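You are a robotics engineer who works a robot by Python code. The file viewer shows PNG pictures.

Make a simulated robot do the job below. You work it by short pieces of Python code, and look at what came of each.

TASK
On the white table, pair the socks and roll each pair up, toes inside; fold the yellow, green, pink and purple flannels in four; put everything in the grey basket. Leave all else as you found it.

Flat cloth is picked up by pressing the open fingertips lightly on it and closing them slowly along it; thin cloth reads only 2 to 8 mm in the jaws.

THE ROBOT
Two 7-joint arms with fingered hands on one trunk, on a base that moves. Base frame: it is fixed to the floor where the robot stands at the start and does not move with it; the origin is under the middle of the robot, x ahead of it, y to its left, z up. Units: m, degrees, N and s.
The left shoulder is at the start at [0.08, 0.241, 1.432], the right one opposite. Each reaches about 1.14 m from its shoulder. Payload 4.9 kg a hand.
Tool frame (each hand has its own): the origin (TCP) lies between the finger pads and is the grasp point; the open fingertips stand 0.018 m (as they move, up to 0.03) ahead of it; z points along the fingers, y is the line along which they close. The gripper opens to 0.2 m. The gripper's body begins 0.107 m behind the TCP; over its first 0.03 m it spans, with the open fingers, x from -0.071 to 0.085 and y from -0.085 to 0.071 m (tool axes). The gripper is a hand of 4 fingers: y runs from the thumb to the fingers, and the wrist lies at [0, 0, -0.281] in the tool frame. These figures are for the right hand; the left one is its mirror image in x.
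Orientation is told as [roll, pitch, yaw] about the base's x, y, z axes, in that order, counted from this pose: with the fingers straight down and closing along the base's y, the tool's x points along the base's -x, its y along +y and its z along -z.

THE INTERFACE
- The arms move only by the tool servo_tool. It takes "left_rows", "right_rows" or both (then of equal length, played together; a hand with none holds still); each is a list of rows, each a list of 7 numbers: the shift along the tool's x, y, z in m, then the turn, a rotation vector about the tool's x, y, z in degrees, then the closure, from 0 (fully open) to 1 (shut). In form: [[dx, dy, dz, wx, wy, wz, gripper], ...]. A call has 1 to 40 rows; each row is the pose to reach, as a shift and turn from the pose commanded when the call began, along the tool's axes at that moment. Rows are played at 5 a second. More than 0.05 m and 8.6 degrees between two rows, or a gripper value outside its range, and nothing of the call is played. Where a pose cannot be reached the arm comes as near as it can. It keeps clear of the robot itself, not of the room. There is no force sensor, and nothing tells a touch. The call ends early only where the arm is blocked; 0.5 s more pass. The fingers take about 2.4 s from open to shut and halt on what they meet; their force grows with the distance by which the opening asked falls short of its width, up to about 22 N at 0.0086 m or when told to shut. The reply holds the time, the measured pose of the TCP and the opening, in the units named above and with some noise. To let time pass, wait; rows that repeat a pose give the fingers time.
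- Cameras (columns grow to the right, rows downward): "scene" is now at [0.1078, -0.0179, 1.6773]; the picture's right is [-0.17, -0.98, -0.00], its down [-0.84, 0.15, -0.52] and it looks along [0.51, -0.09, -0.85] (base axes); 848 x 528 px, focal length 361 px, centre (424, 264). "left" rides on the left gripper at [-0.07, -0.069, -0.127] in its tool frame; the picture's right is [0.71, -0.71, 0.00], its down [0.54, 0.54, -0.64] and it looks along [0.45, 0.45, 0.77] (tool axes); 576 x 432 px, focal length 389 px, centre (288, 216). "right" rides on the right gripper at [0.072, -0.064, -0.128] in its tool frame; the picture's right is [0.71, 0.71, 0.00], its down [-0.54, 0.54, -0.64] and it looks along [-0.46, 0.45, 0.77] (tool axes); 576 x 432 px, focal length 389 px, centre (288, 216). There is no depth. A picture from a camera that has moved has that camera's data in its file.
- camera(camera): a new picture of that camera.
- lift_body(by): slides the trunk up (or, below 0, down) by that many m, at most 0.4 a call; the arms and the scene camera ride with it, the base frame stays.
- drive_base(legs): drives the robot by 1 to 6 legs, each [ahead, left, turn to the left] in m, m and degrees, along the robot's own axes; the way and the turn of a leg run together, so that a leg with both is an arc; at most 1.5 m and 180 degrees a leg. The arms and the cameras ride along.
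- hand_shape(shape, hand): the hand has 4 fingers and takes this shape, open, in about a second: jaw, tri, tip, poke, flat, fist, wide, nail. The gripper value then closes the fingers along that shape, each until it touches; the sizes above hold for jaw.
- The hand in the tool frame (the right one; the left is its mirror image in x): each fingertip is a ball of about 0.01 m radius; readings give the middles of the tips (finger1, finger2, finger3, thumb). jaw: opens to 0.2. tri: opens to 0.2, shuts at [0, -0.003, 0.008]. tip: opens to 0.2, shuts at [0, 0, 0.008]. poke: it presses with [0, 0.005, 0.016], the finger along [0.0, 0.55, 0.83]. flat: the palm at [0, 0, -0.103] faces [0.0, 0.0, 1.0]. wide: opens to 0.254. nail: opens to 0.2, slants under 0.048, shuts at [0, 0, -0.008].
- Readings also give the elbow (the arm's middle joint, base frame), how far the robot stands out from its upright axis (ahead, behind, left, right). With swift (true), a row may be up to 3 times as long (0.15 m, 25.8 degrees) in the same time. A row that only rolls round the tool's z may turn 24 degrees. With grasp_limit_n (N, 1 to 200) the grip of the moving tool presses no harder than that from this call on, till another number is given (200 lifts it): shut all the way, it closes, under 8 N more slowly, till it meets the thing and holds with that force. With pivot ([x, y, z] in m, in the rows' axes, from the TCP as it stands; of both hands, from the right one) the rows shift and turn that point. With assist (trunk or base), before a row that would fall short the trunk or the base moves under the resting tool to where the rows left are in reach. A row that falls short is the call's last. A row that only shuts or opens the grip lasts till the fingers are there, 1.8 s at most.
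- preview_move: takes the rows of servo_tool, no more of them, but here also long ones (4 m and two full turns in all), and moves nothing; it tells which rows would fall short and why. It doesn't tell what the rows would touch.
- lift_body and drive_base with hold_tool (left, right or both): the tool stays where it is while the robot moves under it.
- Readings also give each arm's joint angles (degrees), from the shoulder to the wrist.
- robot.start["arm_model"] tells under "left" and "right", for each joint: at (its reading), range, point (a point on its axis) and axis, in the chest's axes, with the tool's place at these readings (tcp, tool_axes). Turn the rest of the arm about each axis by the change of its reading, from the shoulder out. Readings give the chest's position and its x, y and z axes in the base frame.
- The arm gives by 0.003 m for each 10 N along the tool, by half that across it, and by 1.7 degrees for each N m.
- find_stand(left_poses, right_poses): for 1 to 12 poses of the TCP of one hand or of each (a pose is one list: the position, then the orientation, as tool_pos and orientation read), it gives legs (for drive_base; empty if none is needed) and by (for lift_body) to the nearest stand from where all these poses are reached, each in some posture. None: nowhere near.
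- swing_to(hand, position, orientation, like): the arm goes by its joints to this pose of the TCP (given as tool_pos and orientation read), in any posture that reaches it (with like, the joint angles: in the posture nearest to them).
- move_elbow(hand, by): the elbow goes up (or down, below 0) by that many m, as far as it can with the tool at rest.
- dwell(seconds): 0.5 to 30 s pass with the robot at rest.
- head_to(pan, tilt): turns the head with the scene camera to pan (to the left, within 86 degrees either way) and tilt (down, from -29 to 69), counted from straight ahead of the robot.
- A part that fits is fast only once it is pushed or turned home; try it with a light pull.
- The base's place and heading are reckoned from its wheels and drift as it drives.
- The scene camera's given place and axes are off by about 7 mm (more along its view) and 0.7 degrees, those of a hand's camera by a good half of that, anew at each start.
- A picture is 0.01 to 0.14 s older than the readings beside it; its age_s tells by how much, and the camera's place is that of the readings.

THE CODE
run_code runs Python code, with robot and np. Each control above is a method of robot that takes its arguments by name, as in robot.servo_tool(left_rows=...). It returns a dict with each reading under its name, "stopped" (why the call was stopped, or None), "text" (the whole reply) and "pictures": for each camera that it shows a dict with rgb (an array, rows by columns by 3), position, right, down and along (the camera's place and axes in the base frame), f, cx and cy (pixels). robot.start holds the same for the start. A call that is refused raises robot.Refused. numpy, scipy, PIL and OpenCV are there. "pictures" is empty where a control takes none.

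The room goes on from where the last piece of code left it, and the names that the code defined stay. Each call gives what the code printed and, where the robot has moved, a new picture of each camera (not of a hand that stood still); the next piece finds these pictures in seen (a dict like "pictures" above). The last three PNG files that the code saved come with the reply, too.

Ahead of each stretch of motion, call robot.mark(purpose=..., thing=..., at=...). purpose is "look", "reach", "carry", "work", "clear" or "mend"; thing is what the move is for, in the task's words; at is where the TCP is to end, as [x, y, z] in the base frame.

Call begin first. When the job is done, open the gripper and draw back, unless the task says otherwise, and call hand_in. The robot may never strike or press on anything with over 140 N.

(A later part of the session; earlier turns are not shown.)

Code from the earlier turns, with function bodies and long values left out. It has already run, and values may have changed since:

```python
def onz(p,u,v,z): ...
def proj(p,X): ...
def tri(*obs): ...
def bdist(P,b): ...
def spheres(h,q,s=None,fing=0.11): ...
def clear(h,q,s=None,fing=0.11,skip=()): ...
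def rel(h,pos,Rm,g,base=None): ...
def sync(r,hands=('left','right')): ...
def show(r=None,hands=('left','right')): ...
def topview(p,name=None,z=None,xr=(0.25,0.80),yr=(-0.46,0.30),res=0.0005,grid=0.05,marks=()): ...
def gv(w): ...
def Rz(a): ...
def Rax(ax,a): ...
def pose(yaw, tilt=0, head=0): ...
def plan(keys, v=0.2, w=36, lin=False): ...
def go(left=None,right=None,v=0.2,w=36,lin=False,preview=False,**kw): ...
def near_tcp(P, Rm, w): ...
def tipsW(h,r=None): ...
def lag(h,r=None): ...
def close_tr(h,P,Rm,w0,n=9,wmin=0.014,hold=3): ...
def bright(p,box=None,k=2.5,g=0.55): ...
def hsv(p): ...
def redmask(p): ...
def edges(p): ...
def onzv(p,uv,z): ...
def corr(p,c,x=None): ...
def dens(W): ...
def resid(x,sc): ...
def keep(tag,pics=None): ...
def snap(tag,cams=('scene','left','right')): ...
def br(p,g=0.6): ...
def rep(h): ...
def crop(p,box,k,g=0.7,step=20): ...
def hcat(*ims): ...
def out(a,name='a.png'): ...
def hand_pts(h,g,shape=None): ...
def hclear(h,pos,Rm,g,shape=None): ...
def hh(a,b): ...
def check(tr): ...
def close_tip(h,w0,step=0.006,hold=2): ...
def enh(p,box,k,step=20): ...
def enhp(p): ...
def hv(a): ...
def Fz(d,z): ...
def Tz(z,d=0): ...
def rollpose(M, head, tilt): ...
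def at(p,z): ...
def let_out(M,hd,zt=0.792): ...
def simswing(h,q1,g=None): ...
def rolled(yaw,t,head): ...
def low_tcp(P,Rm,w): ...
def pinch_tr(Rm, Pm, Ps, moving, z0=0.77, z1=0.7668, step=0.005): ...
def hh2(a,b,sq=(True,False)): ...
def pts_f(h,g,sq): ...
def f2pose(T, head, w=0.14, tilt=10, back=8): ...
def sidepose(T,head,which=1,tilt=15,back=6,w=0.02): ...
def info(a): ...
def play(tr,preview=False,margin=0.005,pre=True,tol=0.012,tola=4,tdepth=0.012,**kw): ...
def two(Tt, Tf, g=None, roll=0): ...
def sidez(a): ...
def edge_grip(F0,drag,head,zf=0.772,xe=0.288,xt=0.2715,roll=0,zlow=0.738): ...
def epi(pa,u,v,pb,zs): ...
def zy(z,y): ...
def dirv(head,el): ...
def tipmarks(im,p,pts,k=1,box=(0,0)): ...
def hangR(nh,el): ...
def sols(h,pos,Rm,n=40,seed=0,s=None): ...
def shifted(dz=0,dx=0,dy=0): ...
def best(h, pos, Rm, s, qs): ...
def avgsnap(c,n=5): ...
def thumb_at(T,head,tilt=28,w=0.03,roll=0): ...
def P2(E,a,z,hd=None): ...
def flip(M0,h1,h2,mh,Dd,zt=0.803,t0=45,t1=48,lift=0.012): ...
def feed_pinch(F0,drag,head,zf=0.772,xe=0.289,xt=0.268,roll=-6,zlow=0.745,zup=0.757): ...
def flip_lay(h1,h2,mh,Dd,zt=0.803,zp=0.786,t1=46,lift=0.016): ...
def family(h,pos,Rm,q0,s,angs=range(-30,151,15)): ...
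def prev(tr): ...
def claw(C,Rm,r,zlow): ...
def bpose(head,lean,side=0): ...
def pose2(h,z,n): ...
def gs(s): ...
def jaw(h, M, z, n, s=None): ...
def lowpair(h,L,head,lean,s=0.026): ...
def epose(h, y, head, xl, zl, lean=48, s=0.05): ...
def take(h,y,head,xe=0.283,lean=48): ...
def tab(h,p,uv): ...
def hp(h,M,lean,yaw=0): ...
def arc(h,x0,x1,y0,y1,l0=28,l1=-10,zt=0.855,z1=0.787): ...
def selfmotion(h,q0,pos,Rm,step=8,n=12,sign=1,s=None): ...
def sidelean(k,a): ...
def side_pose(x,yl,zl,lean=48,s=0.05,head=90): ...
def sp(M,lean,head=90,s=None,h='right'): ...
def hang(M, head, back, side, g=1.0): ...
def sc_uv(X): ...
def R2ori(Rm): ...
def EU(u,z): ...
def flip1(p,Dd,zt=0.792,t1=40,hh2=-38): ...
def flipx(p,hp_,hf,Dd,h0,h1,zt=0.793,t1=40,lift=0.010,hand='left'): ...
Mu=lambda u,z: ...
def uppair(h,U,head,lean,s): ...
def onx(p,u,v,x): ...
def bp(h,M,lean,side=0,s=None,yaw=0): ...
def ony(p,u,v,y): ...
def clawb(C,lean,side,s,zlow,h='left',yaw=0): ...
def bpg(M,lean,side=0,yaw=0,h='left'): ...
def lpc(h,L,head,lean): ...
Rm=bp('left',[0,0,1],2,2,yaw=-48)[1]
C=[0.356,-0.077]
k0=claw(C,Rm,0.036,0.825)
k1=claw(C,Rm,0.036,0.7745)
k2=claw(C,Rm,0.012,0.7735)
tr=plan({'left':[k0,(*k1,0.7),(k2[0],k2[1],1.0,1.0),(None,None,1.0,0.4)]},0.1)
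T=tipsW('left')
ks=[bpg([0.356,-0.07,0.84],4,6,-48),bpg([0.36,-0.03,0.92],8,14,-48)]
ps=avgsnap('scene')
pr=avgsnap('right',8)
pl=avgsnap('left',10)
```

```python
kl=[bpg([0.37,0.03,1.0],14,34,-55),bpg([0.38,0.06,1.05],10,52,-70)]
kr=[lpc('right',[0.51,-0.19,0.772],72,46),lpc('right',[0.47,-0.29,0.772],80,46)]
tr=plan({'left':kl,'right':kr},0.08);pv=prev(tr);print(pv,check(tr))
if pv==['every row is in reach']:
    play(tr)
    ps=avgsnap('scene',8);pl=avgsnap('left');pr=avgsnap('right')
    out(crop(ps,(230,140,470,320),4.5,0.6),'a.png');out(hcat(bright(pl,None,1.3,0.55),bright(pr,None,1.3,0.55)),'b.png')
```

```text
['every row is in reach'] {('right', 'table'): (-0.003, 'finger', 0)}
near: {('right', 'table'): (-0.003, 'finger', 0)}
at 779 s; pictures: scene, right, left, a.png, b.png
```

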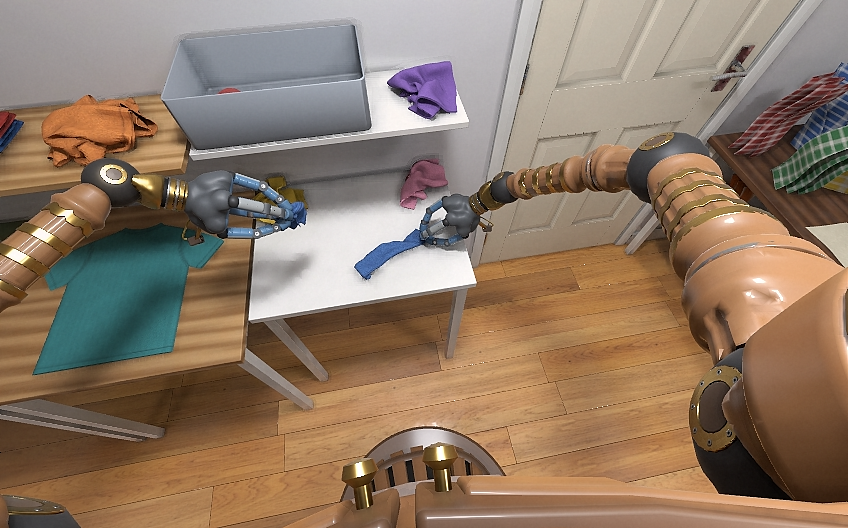

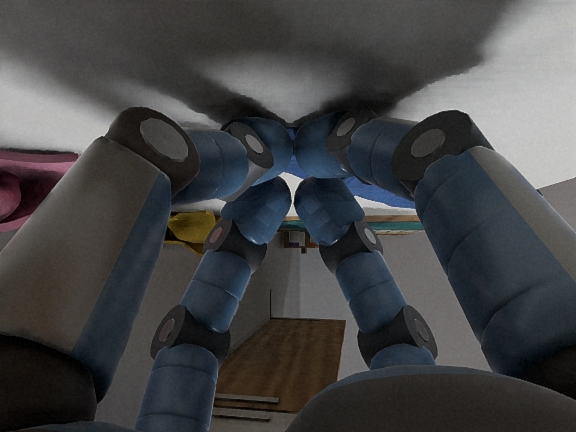

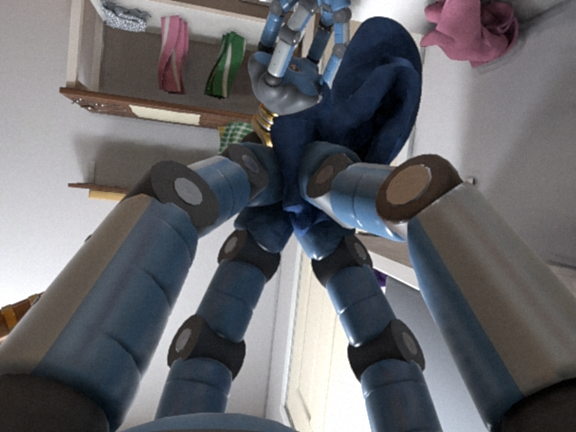

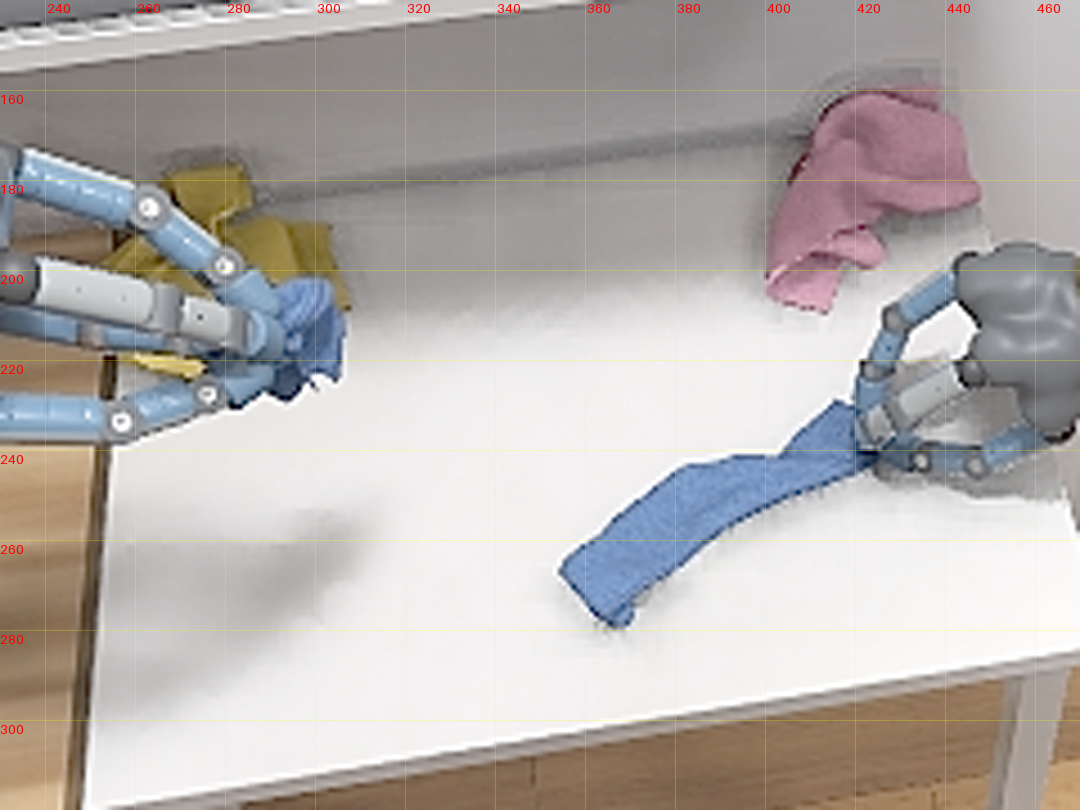

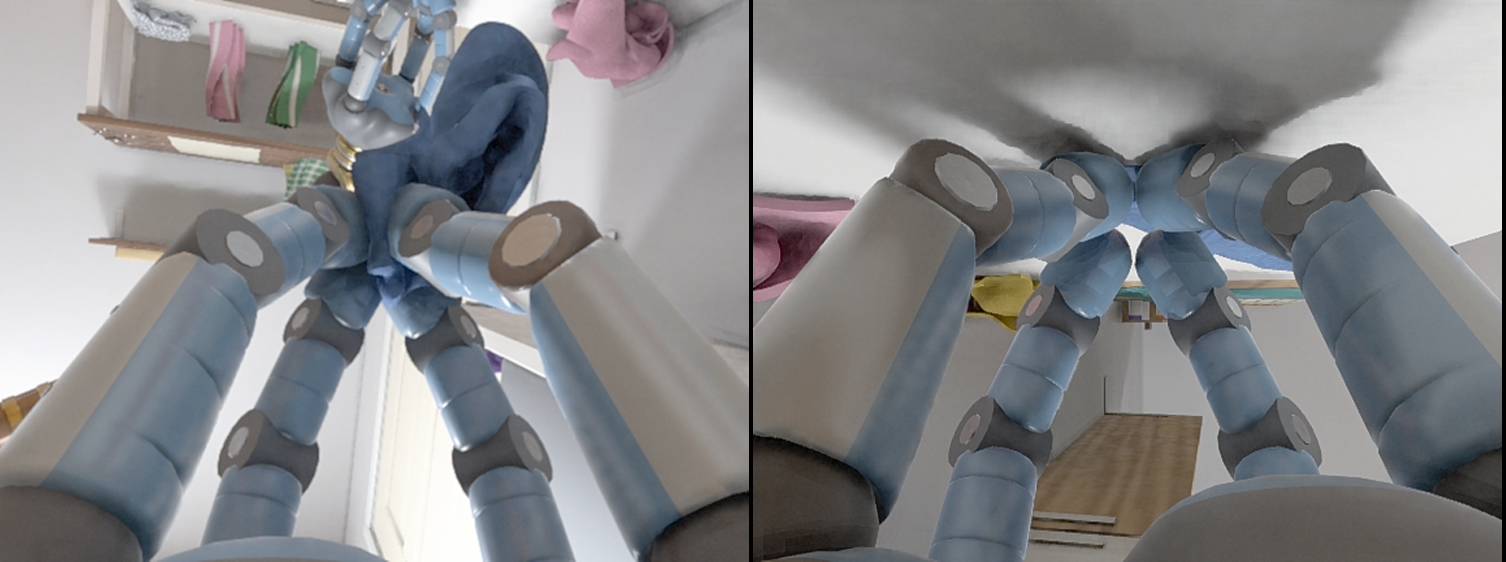

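```python
pl=avgsnap('left',14);ps=avgsnap('scene',14)
out(hcat(crop(pl,(250,0,440,240),4,0.4),crop(ps,(270,190,320,240),12,0.6,10)),'a.png')
```

```text
at 779 s; pictures: a.png
```

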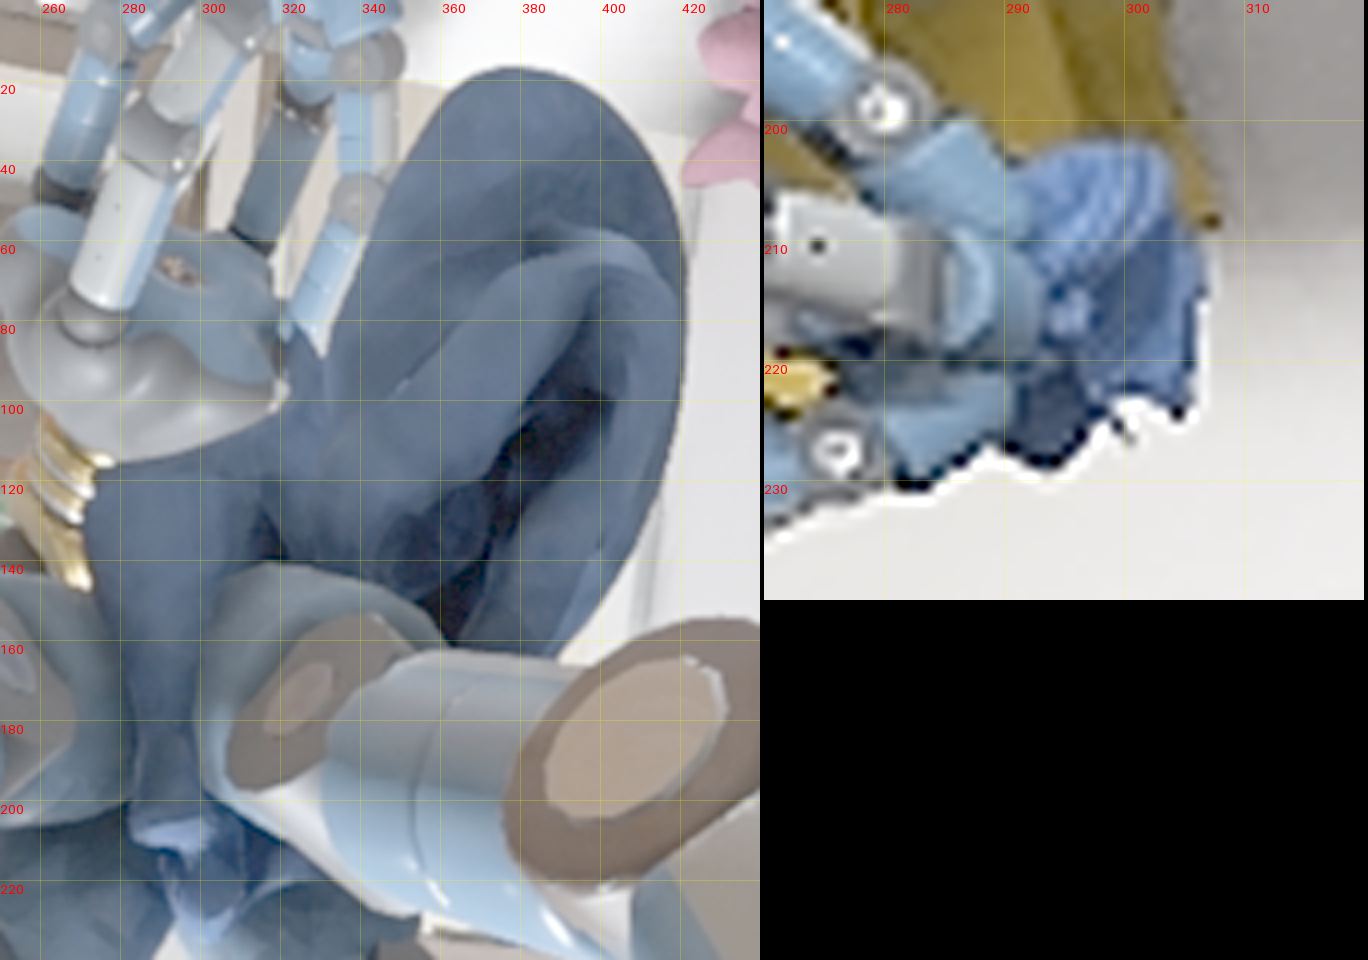

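```python
kl=[bpg([0.41,0.03,0.86],10,28,-70),bpg([0.41,0.06,0.795],10,28,-70),(*bp('left',[0.41,0.065,0.797],10,28,s=0.06,yaw=-70),0.6),bp('left',[0.40,0.11,0.89],10,26,s=0.06,yaw=-80)]
tr=plan({'left':kl},0.15);pv=prev(tr);print(pv,check(tr))
if pv==['every row is in reach']:
    play(tr)
    ps=avgsnap('scene',8);pl=avgsnap('left',8)
    topview(ps,'a.png',xr=(0.25,0.65),yr=(-0.35,0.2),res=0.0005,z=0.77);out(bright(pl,None,1.7,0.55),'b.png')
```

```text
['every row is in reach'] {('left', 'table'): (0.007, 'finger', 13)}
near: {('left', 'table'): (0.007, 'finger', 13)}
at 784 s; pictures: scene, left, a.png, b.png
```

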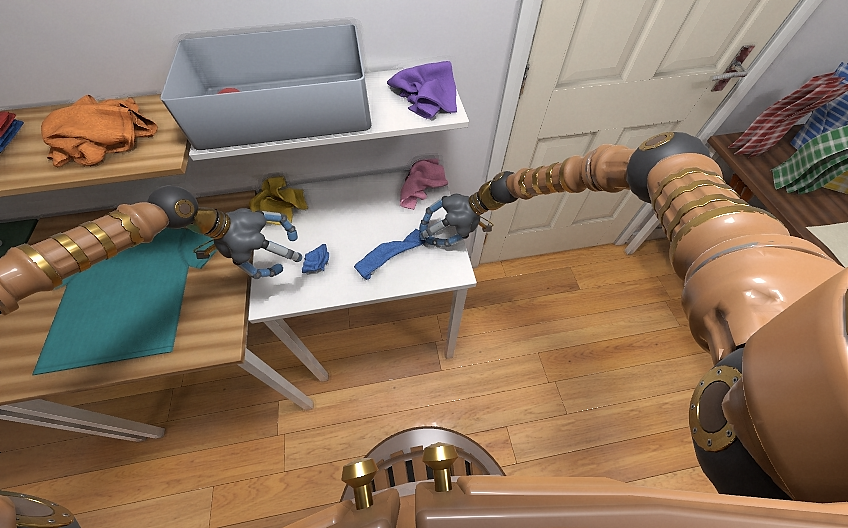

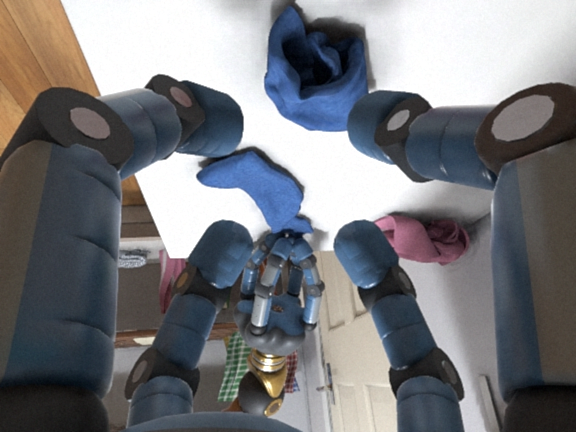

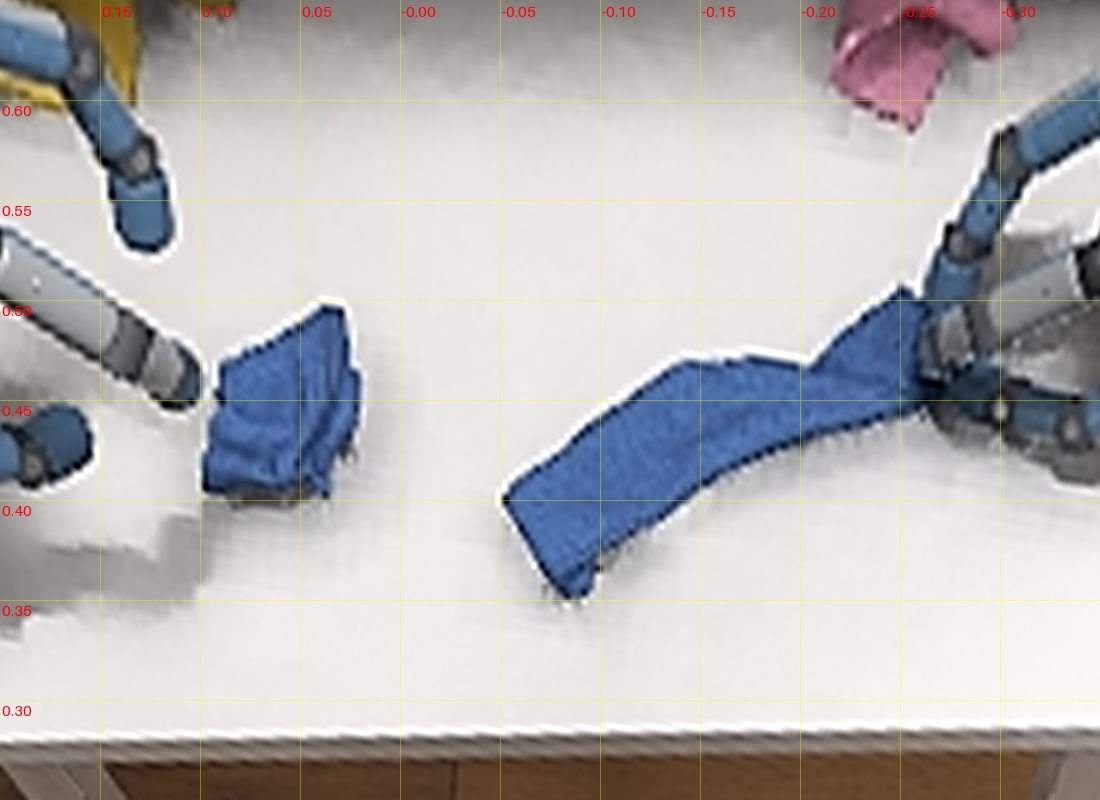

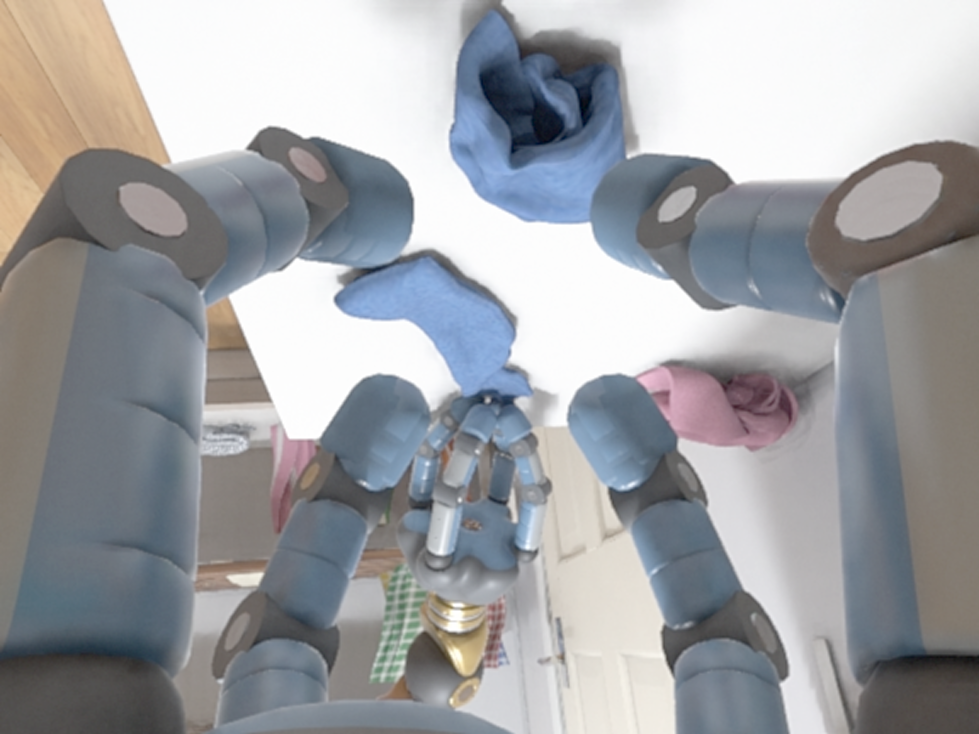

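```python
pl=avgsnap('left',14);ps=avgsnap('scene',14);pr=avgsnap('right',8)
out(hcat(crop(pl,(250,0,390,140),7,0.45),crop(ps,(292,235,338,282),12,0.6,10)),'a.png')
for uv in[(290,5),(362,40),(310,35),(268,85),(300,97),(330,130),(368,85)]: print(uv,[(z,onz(pl,*uv,z).round(3)[:2].tolist()) for z in(0.766,0.785,0.805)])
```

```text
(290, 5) [(0.766, [0.413, 0.1]), (0.785, [0.409, 0.115]), (0.805, [0.404, 0.131])]
(362, 40) [(0.766, [0.464, 0.078]), (0.785, [0.455, 0.096]), (0.805, [0.445, 0.114])]
(310, 35) [(0.766, [0.429, 0.08]), (0.785, [0.424, 0.097]), (0.805, [0.417, 0.115])]
(268, 85) [(0.766, [0.408, 0.034]), (0.785, [0.404, 0.055]), (0.805, [0.4, 0.078])]
(300, 97) [(0.766, [0.434, 0.022]), (0.785, [0.428, 0.045]), (0.805, [0.421, 0.068])]
(330, 130) [(0.766, [0.469, -0.02]), (0.785, [0.459, 0.007]), (0.805, [0.449, 0.035])]
(368, 85) [(0.766, [0.483, 0.038]), (0.785, [0.472, 0.059]), (0.805, [0.46, 0.081])]
at 784 s; pictures: a.png
```

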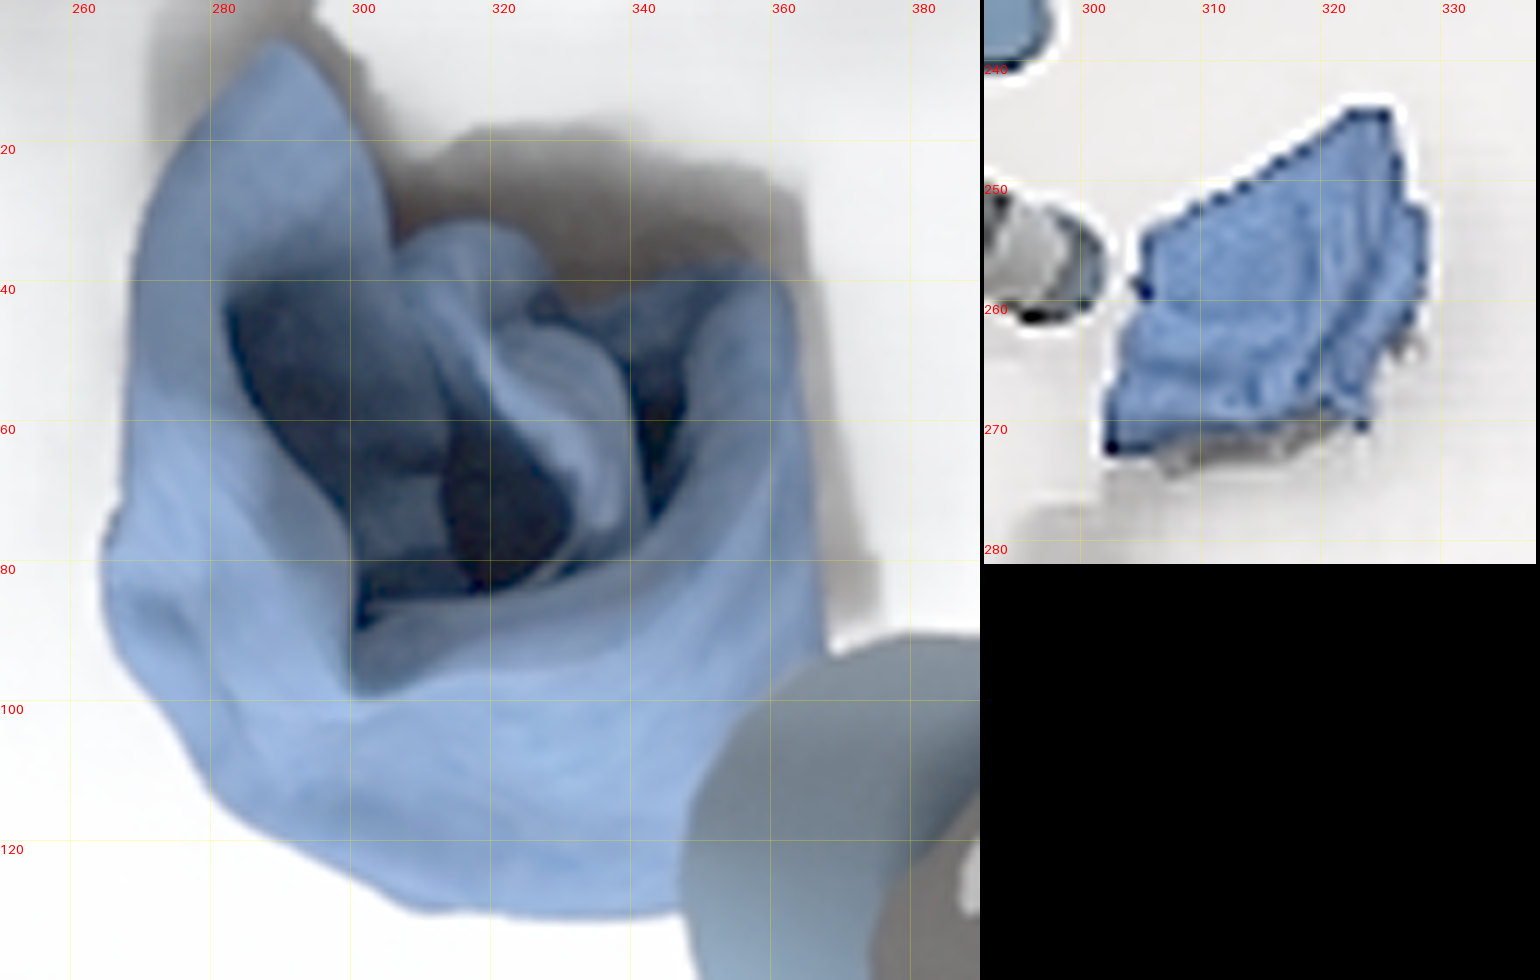

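```python
print(tri((pl,301,100),(ps,304.5,259)),tri((pl,340,91),(ps,305.5,254)),tri((pl,291,5),(ps,302,272)),tri((pl,361,38),(ps,305.5,254)))
print(proj(pr,np.array([0.44,0.06,0.8])))
out(crop(pr,(270,160,370,220),10,0.45,10),'a.png')
```

```text
(array([0.4188, 0.0791, 0.8167]), [0.0008, 0.0008]) (array([0.4427, 0.0787, 0.8082]), [0.0003, 0.0003]) (array([0.4127, 0.1004, 0.7651]), [0.0015, 0.0015]) (array([0.4613, 0.0876, 0.7767]), [0.003, 0.003])
[359.5652 236.4007]
at 784 s; pictures: a.png
```

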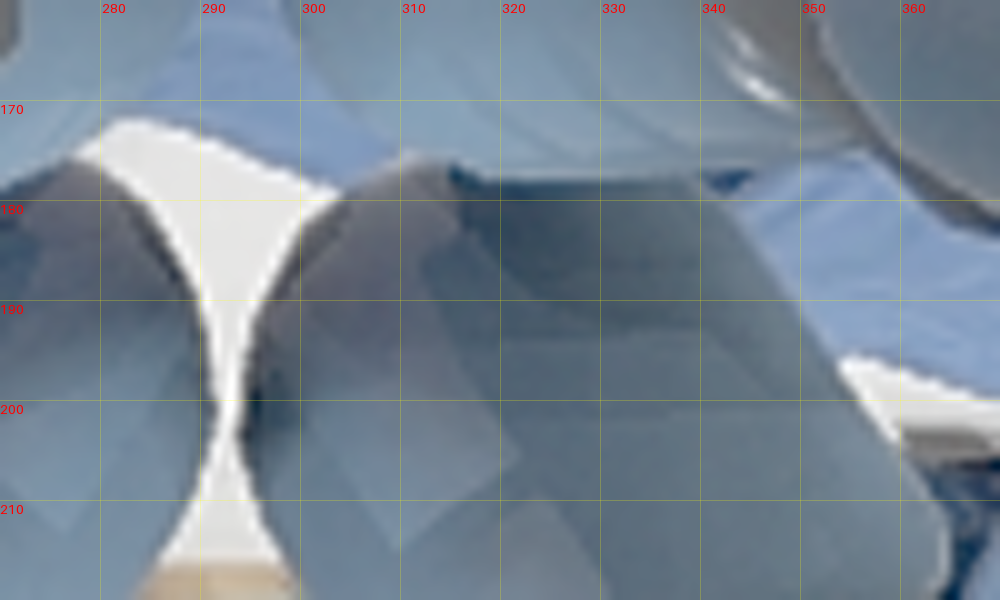

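```python
Rm=bp('left',[0,0,1],2,4,yaw=-85)[1]
C=[0.417,0.067]
k0=claw(C,Rm,0.031,0.845);k1=claw(C,Rm,0.031,0.801);k2=claw(C,Rm,0.012,0.801)
tr=plan({'left':[k0,(*k1,0.7),(k2[0],k2[1],1.0,0.9),(None,None,1.0,0.3),bpg([0.41,0.07,0.88],4,12,-85),bpg([0.39,0.07,1.00],8,40,-80)]},0.1);print(prev(tr),check(tr));play(tr)
rep('left')
ps=avgsnap('scene',8);pl=avgsnap('left')
out(crop(ps,(230,140,470,320),4.5,0.6),'a.png');out(bright(pl,None,1.6,0.55),'b.png')
```

```text
['every row is in reach'] {}
left lag [ 0.3 -0.1 -0.9] tipz [0.9963 1.0065 1.0067 0.9931] open 0.0248 [[-0.0116, 0.0001, 0.0015], [0.0001, 0.0081, 0.0], [0.011, 0.0007, 0.0024], [-0.0007, -0.0149, 0.0038]]
at 791 s; pictures: scene, left, a.png, b.png
```

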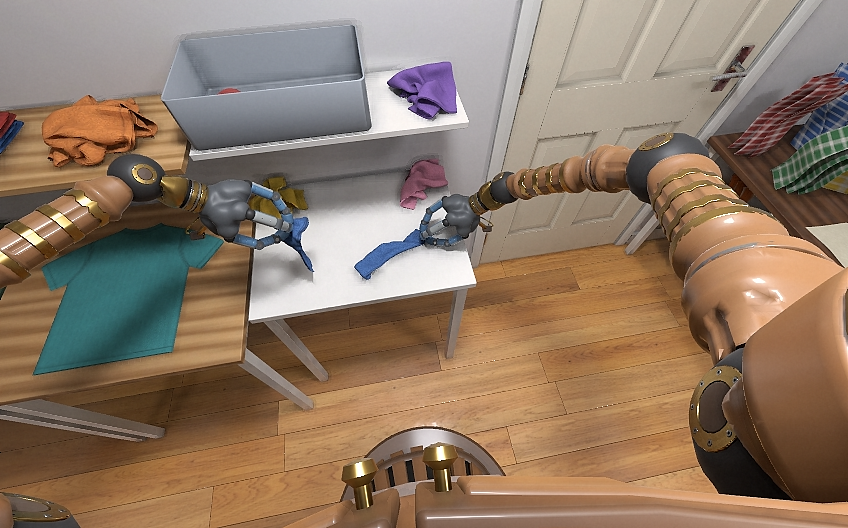

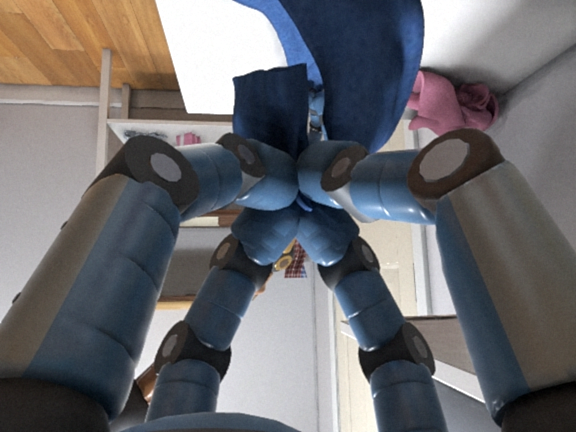

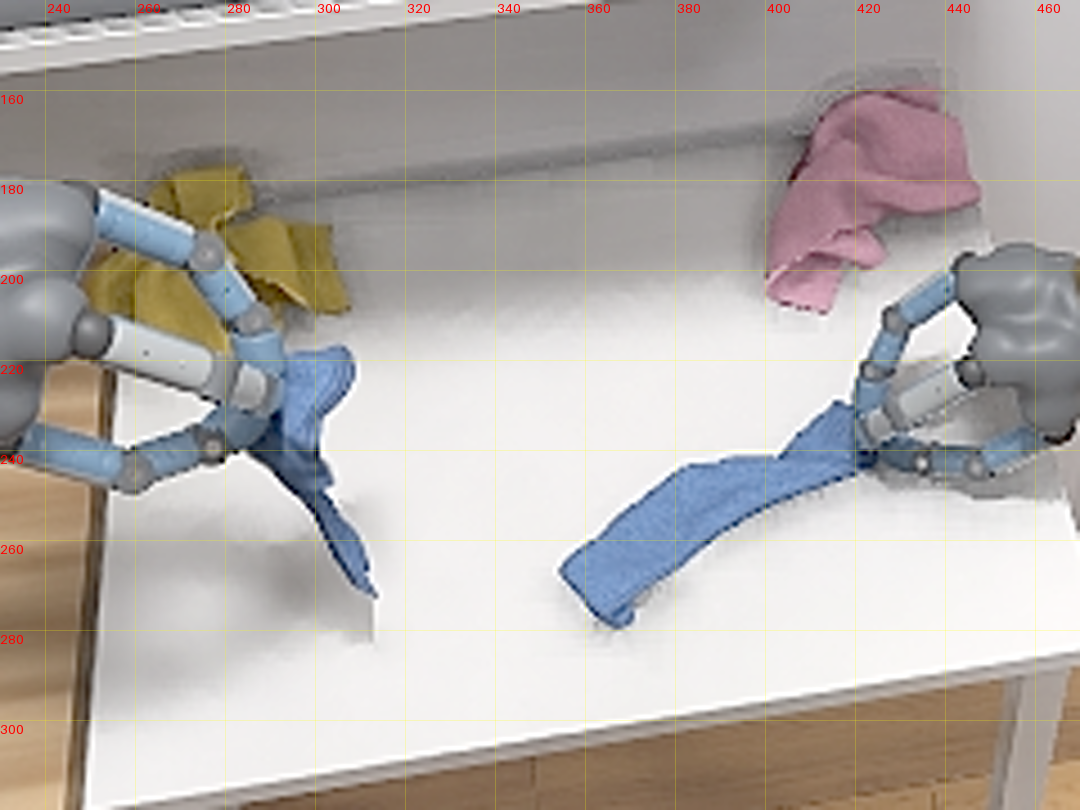

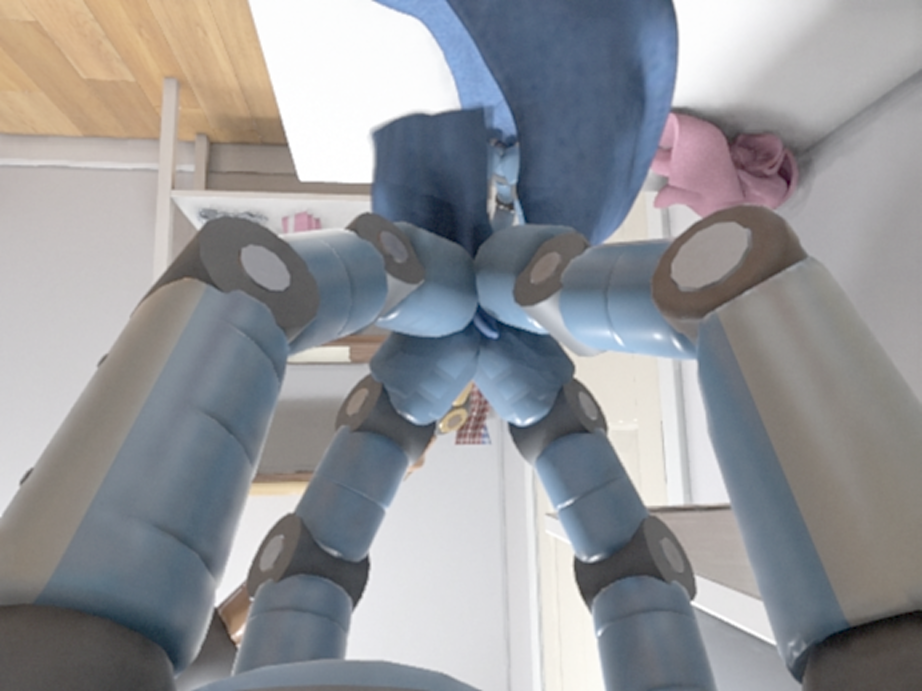

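```python
kr=[lpc('right',[0.445,-0.340,0.772],86,46),lpc('right',[0.43,-0.382,0.772],90,46),(*lowpair('right',[0.43,-0.405,0.80],90,44,0.04),0.6),(*lowpair('right',[0.43,-0.425,0.815],90,40,0.055),0.4)]
tr=plan({'right':kr},0.08);pv=prev(tr);print(pv,check(tr))
if pv==['every row is in reach']:
    play(tr)
    ps=avgsnap('scene',8);pr=avgsnap('right',8)
    topview(ps,'a.png',xr=(0.25,0.6),yr=(-0.45,0.0),res=0.0005,z=0.767);out(bright(pr,None,1.8,0.55),'b.png')
```

```text
['every row is in reach'] {('right', 'table'): (-0.003, 'finger', 0)}
near: {('right', 'table'): (-0.003, 'finger', 0)}
at 797 s; pictures: scene, right, a.png, b.png
```

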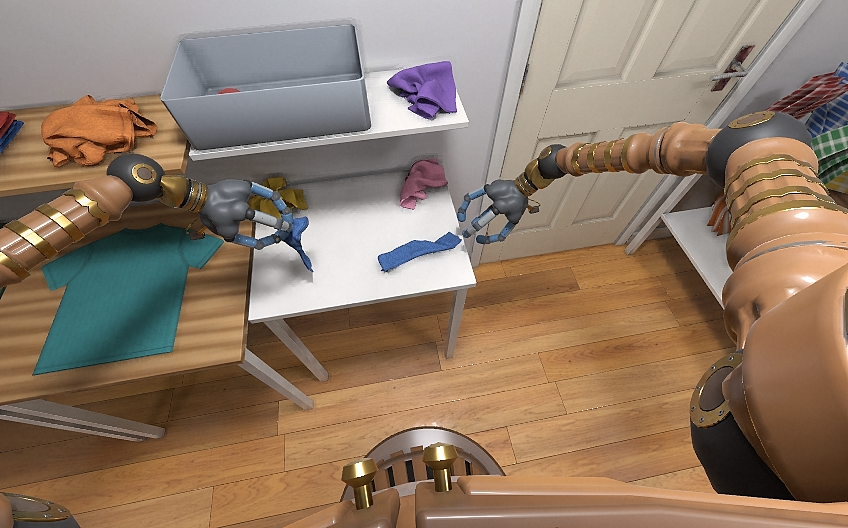

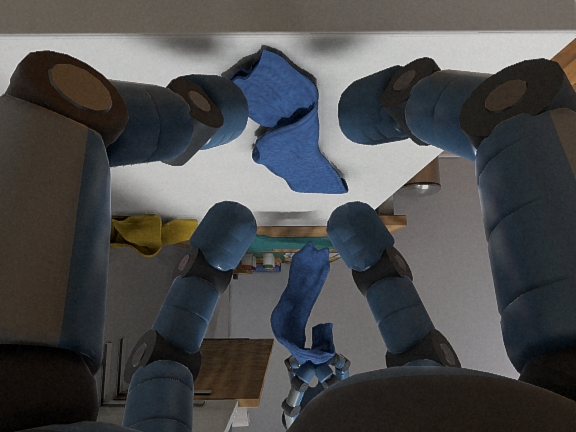

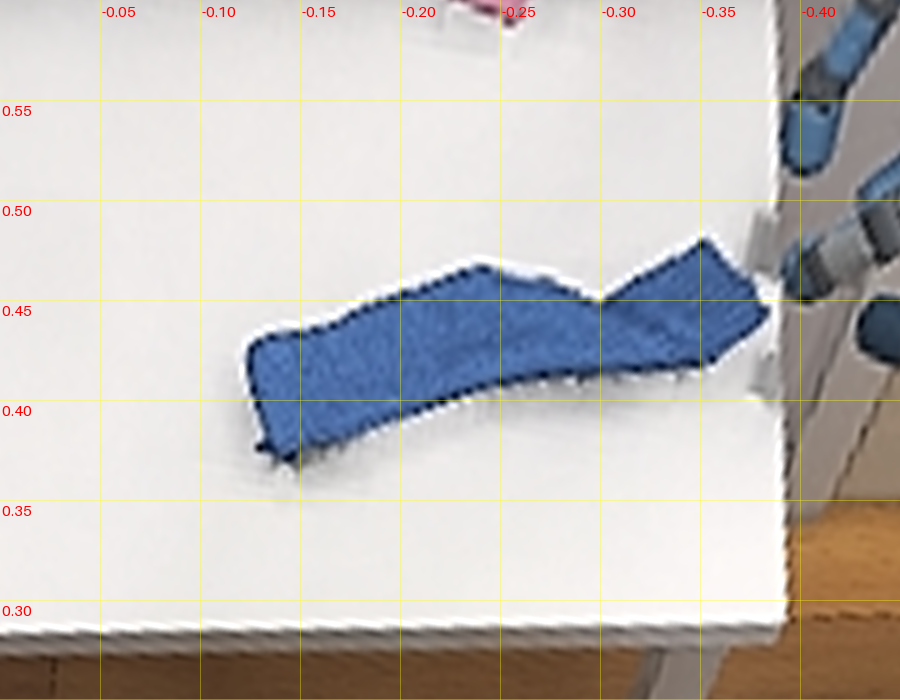

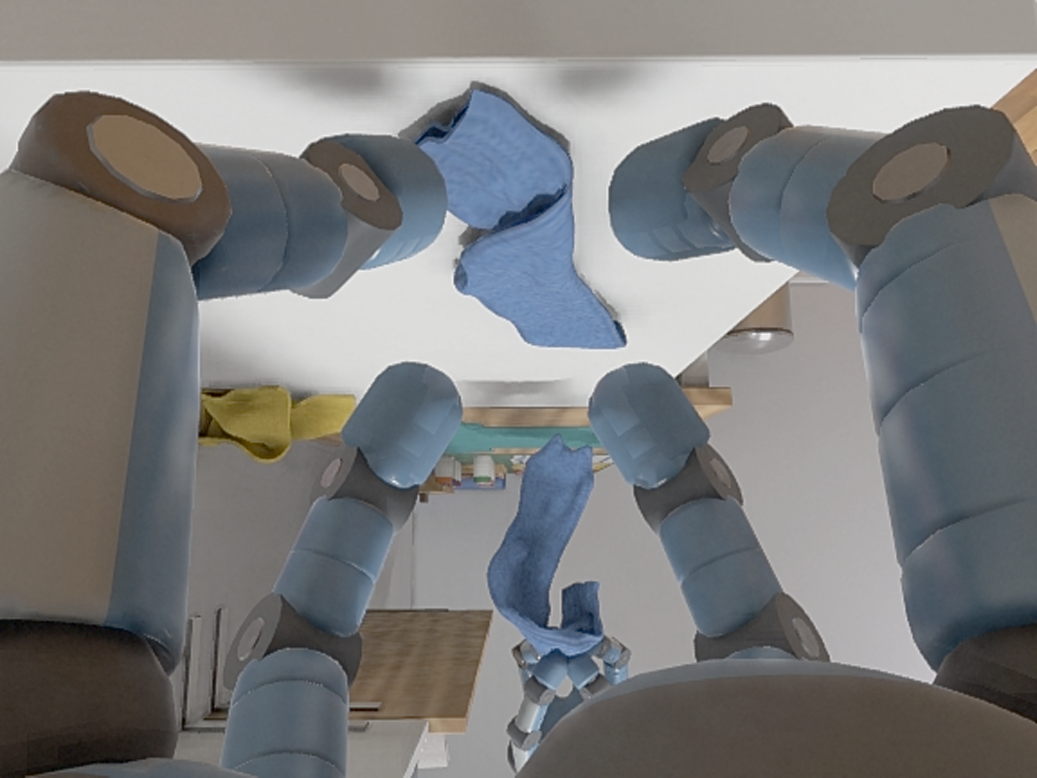

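```python
pr=avgsnap('right',14);pl=avgsnap('left',8);ps=avgsnap('scene',10)
a=crop(pr,(255,230,360,385),7,0.5,1000)[::-1,::-1]
out(hcat(np.ascontiguousarray(a),crop(ps,(275,208,322,280),14,0.6,1000)),'a.png')
print(tri((pr,310,243),(ps,313,272)),tri((pr,272,320),(ps,308,220)),tipsW('left').mean(0))
```

```text
(array([0.3871, 0.0591, 0.8118]), [0.0092, 0.0092]) (array([0.4557, 0.0364, 0.9361]), [0.0017, 0.0017]) [0.3903 0.0724 1.0013]
at 797 s; pictures: a.png
```

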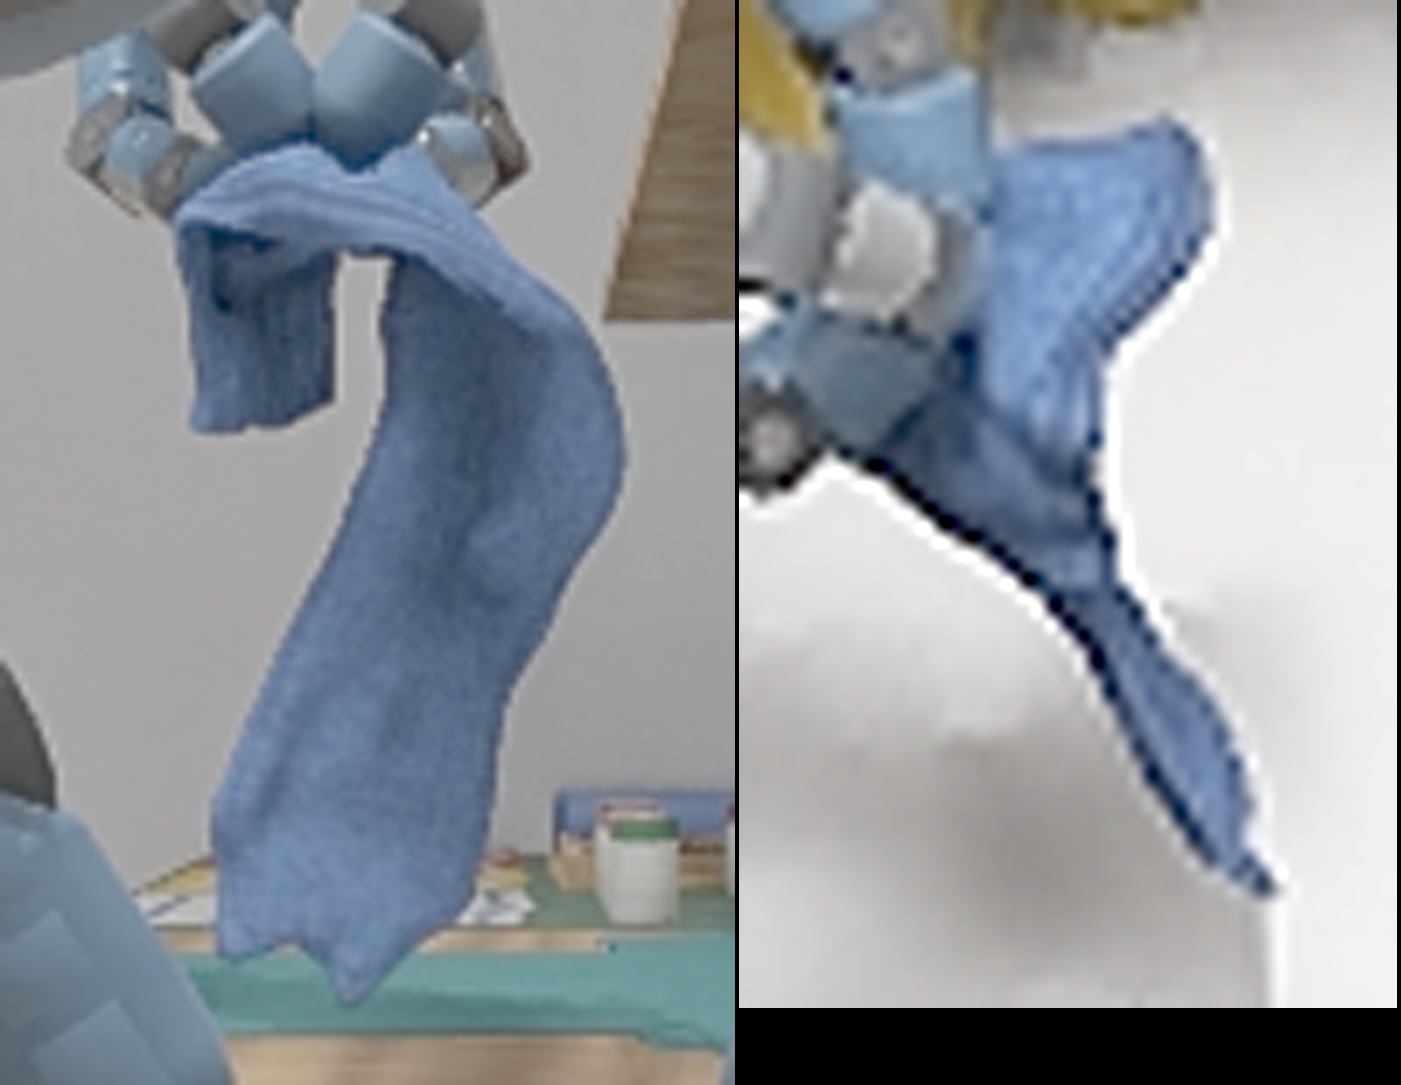

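```python
kr=[lpc('right',[0.449,-0.352,0.792],90,42),(*lpc('right',[0.449,-0.350,0.772],90,42),0.4),(*lpc('right',[0.440,-0.385,0.772],90,42),0.8),(*side_pose(0.44,-0.405,0.795,44,0.04),0.5),(*side_pose(0.44,-0.440,0.775,46,0.05),0.5),(*side_pose(0.44,-0.436,0.748,48,0.05),0.5)]
tr=plan({'right':kr},0.1);pv=prev(tr);print(pv,check(tr))
if pv==['every row is in reach']:
    play(tr)
    ps=avgsnap('scene',8);pr=avgsnap('right',8)
    topview(ps,'a.png',xr=(0.25,0.6),yr=(-0.47,-0.1),res=0.0005,z=0.765);out(bright(pr,None,1.6,0.5),'b.png')
```

```text
['every row is in reach'] {('right', 'table'): (-0.003, 'finger', 5)}
near: {('right', 'table'): (-0.003, 'finger', 5)}
at 802 s; pictures: scene, right, a.png, b.png
```

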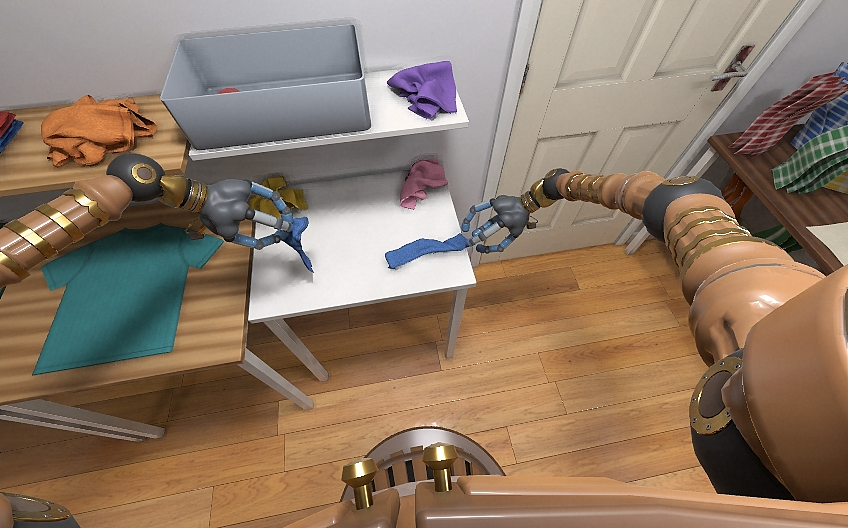

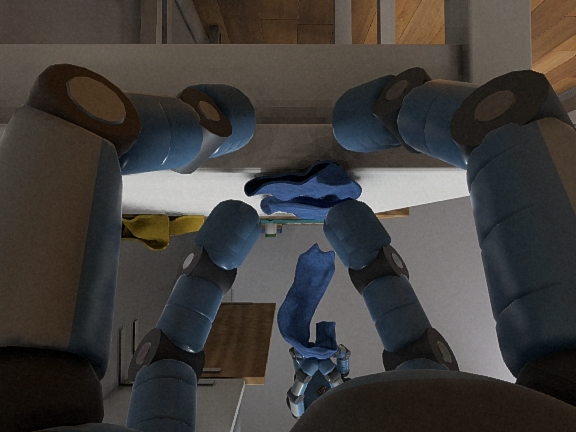

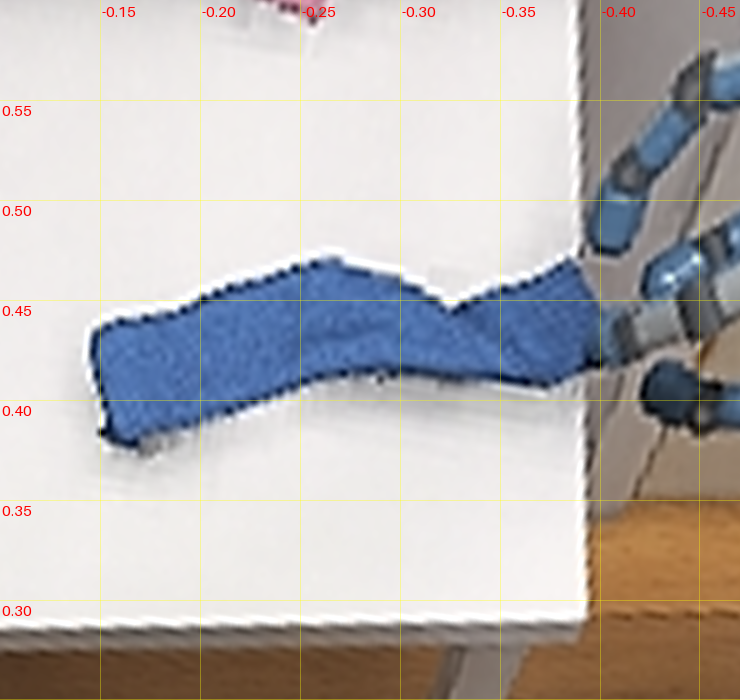

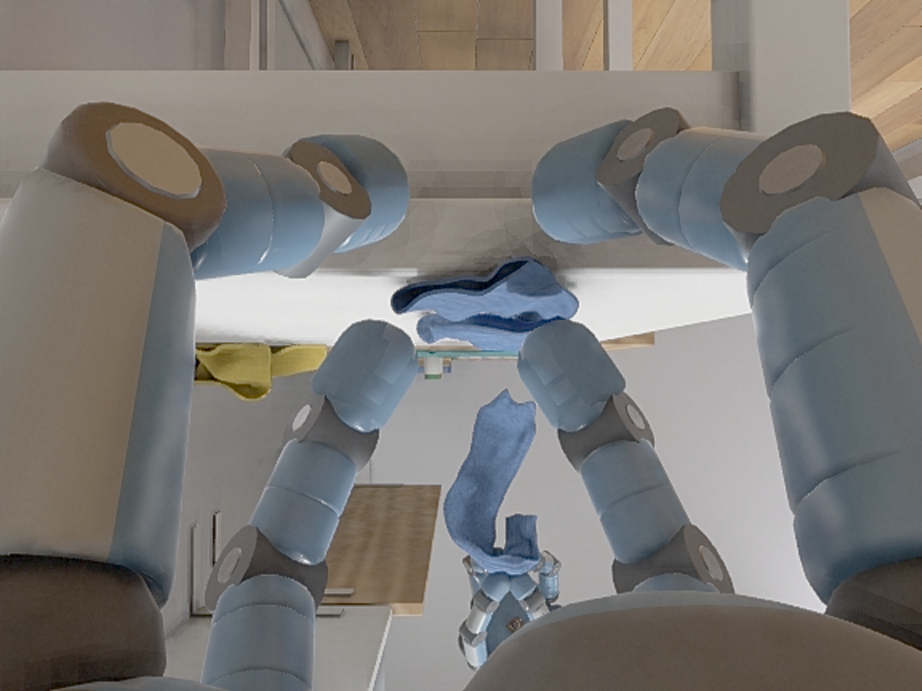

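```python
x=0.436
kr=[(*uppair('right',[x,-0.372,0.786],90,44,0.051),0.6),(*uppair('right',[x,-0.371,0.7712],90,44,0.051),0.4),(*uppair('right',[x-0.002,-0.389,0.7712],90,46,0.040),0.7),(*side_pose(x-0.003,-0.4075,0.7565,48,0.027),0.5),(*side_pose(x-0.003,-0.4065,0.7585,48,0.023)[:2],1.0,0.6),(None,None,1.0,0.3)]
tr=plan({'right':kr},0.1);pv=prev(tr);print(pv,check(tr))
if pv==['every row is in reach']:
    play(tr);rep('right')
    ps=avgsnap('scene',8);pr=avgsnap('right',8)
    topview(ps,'a.png',xr=(0.25,0.6),yr=(-0.47,-0.1),res=0.0005,z=0.765);out(bright(pr,None,1.6,0.5),'b.png')
```

```text
['every row is in reach'] {('right', 'table'): (-0.005, 'finger', 14)}
near: {('right', 'table'): (-0.005, 'finger', 14)}
right lag [-0.1  1.5 -0.2] tipz [0.7616 0.7742 0.7755 0.7598] open 0.0238 [[0.0115, -0.0013, 0.0028], [-0.0013, 0.0109, 0.0036], [-0.012, 0.0009, 0.0021], [0.0004, -0.0142, 0.0041]]
at 807 s; pictures: scene, right, a.png, b.png
```

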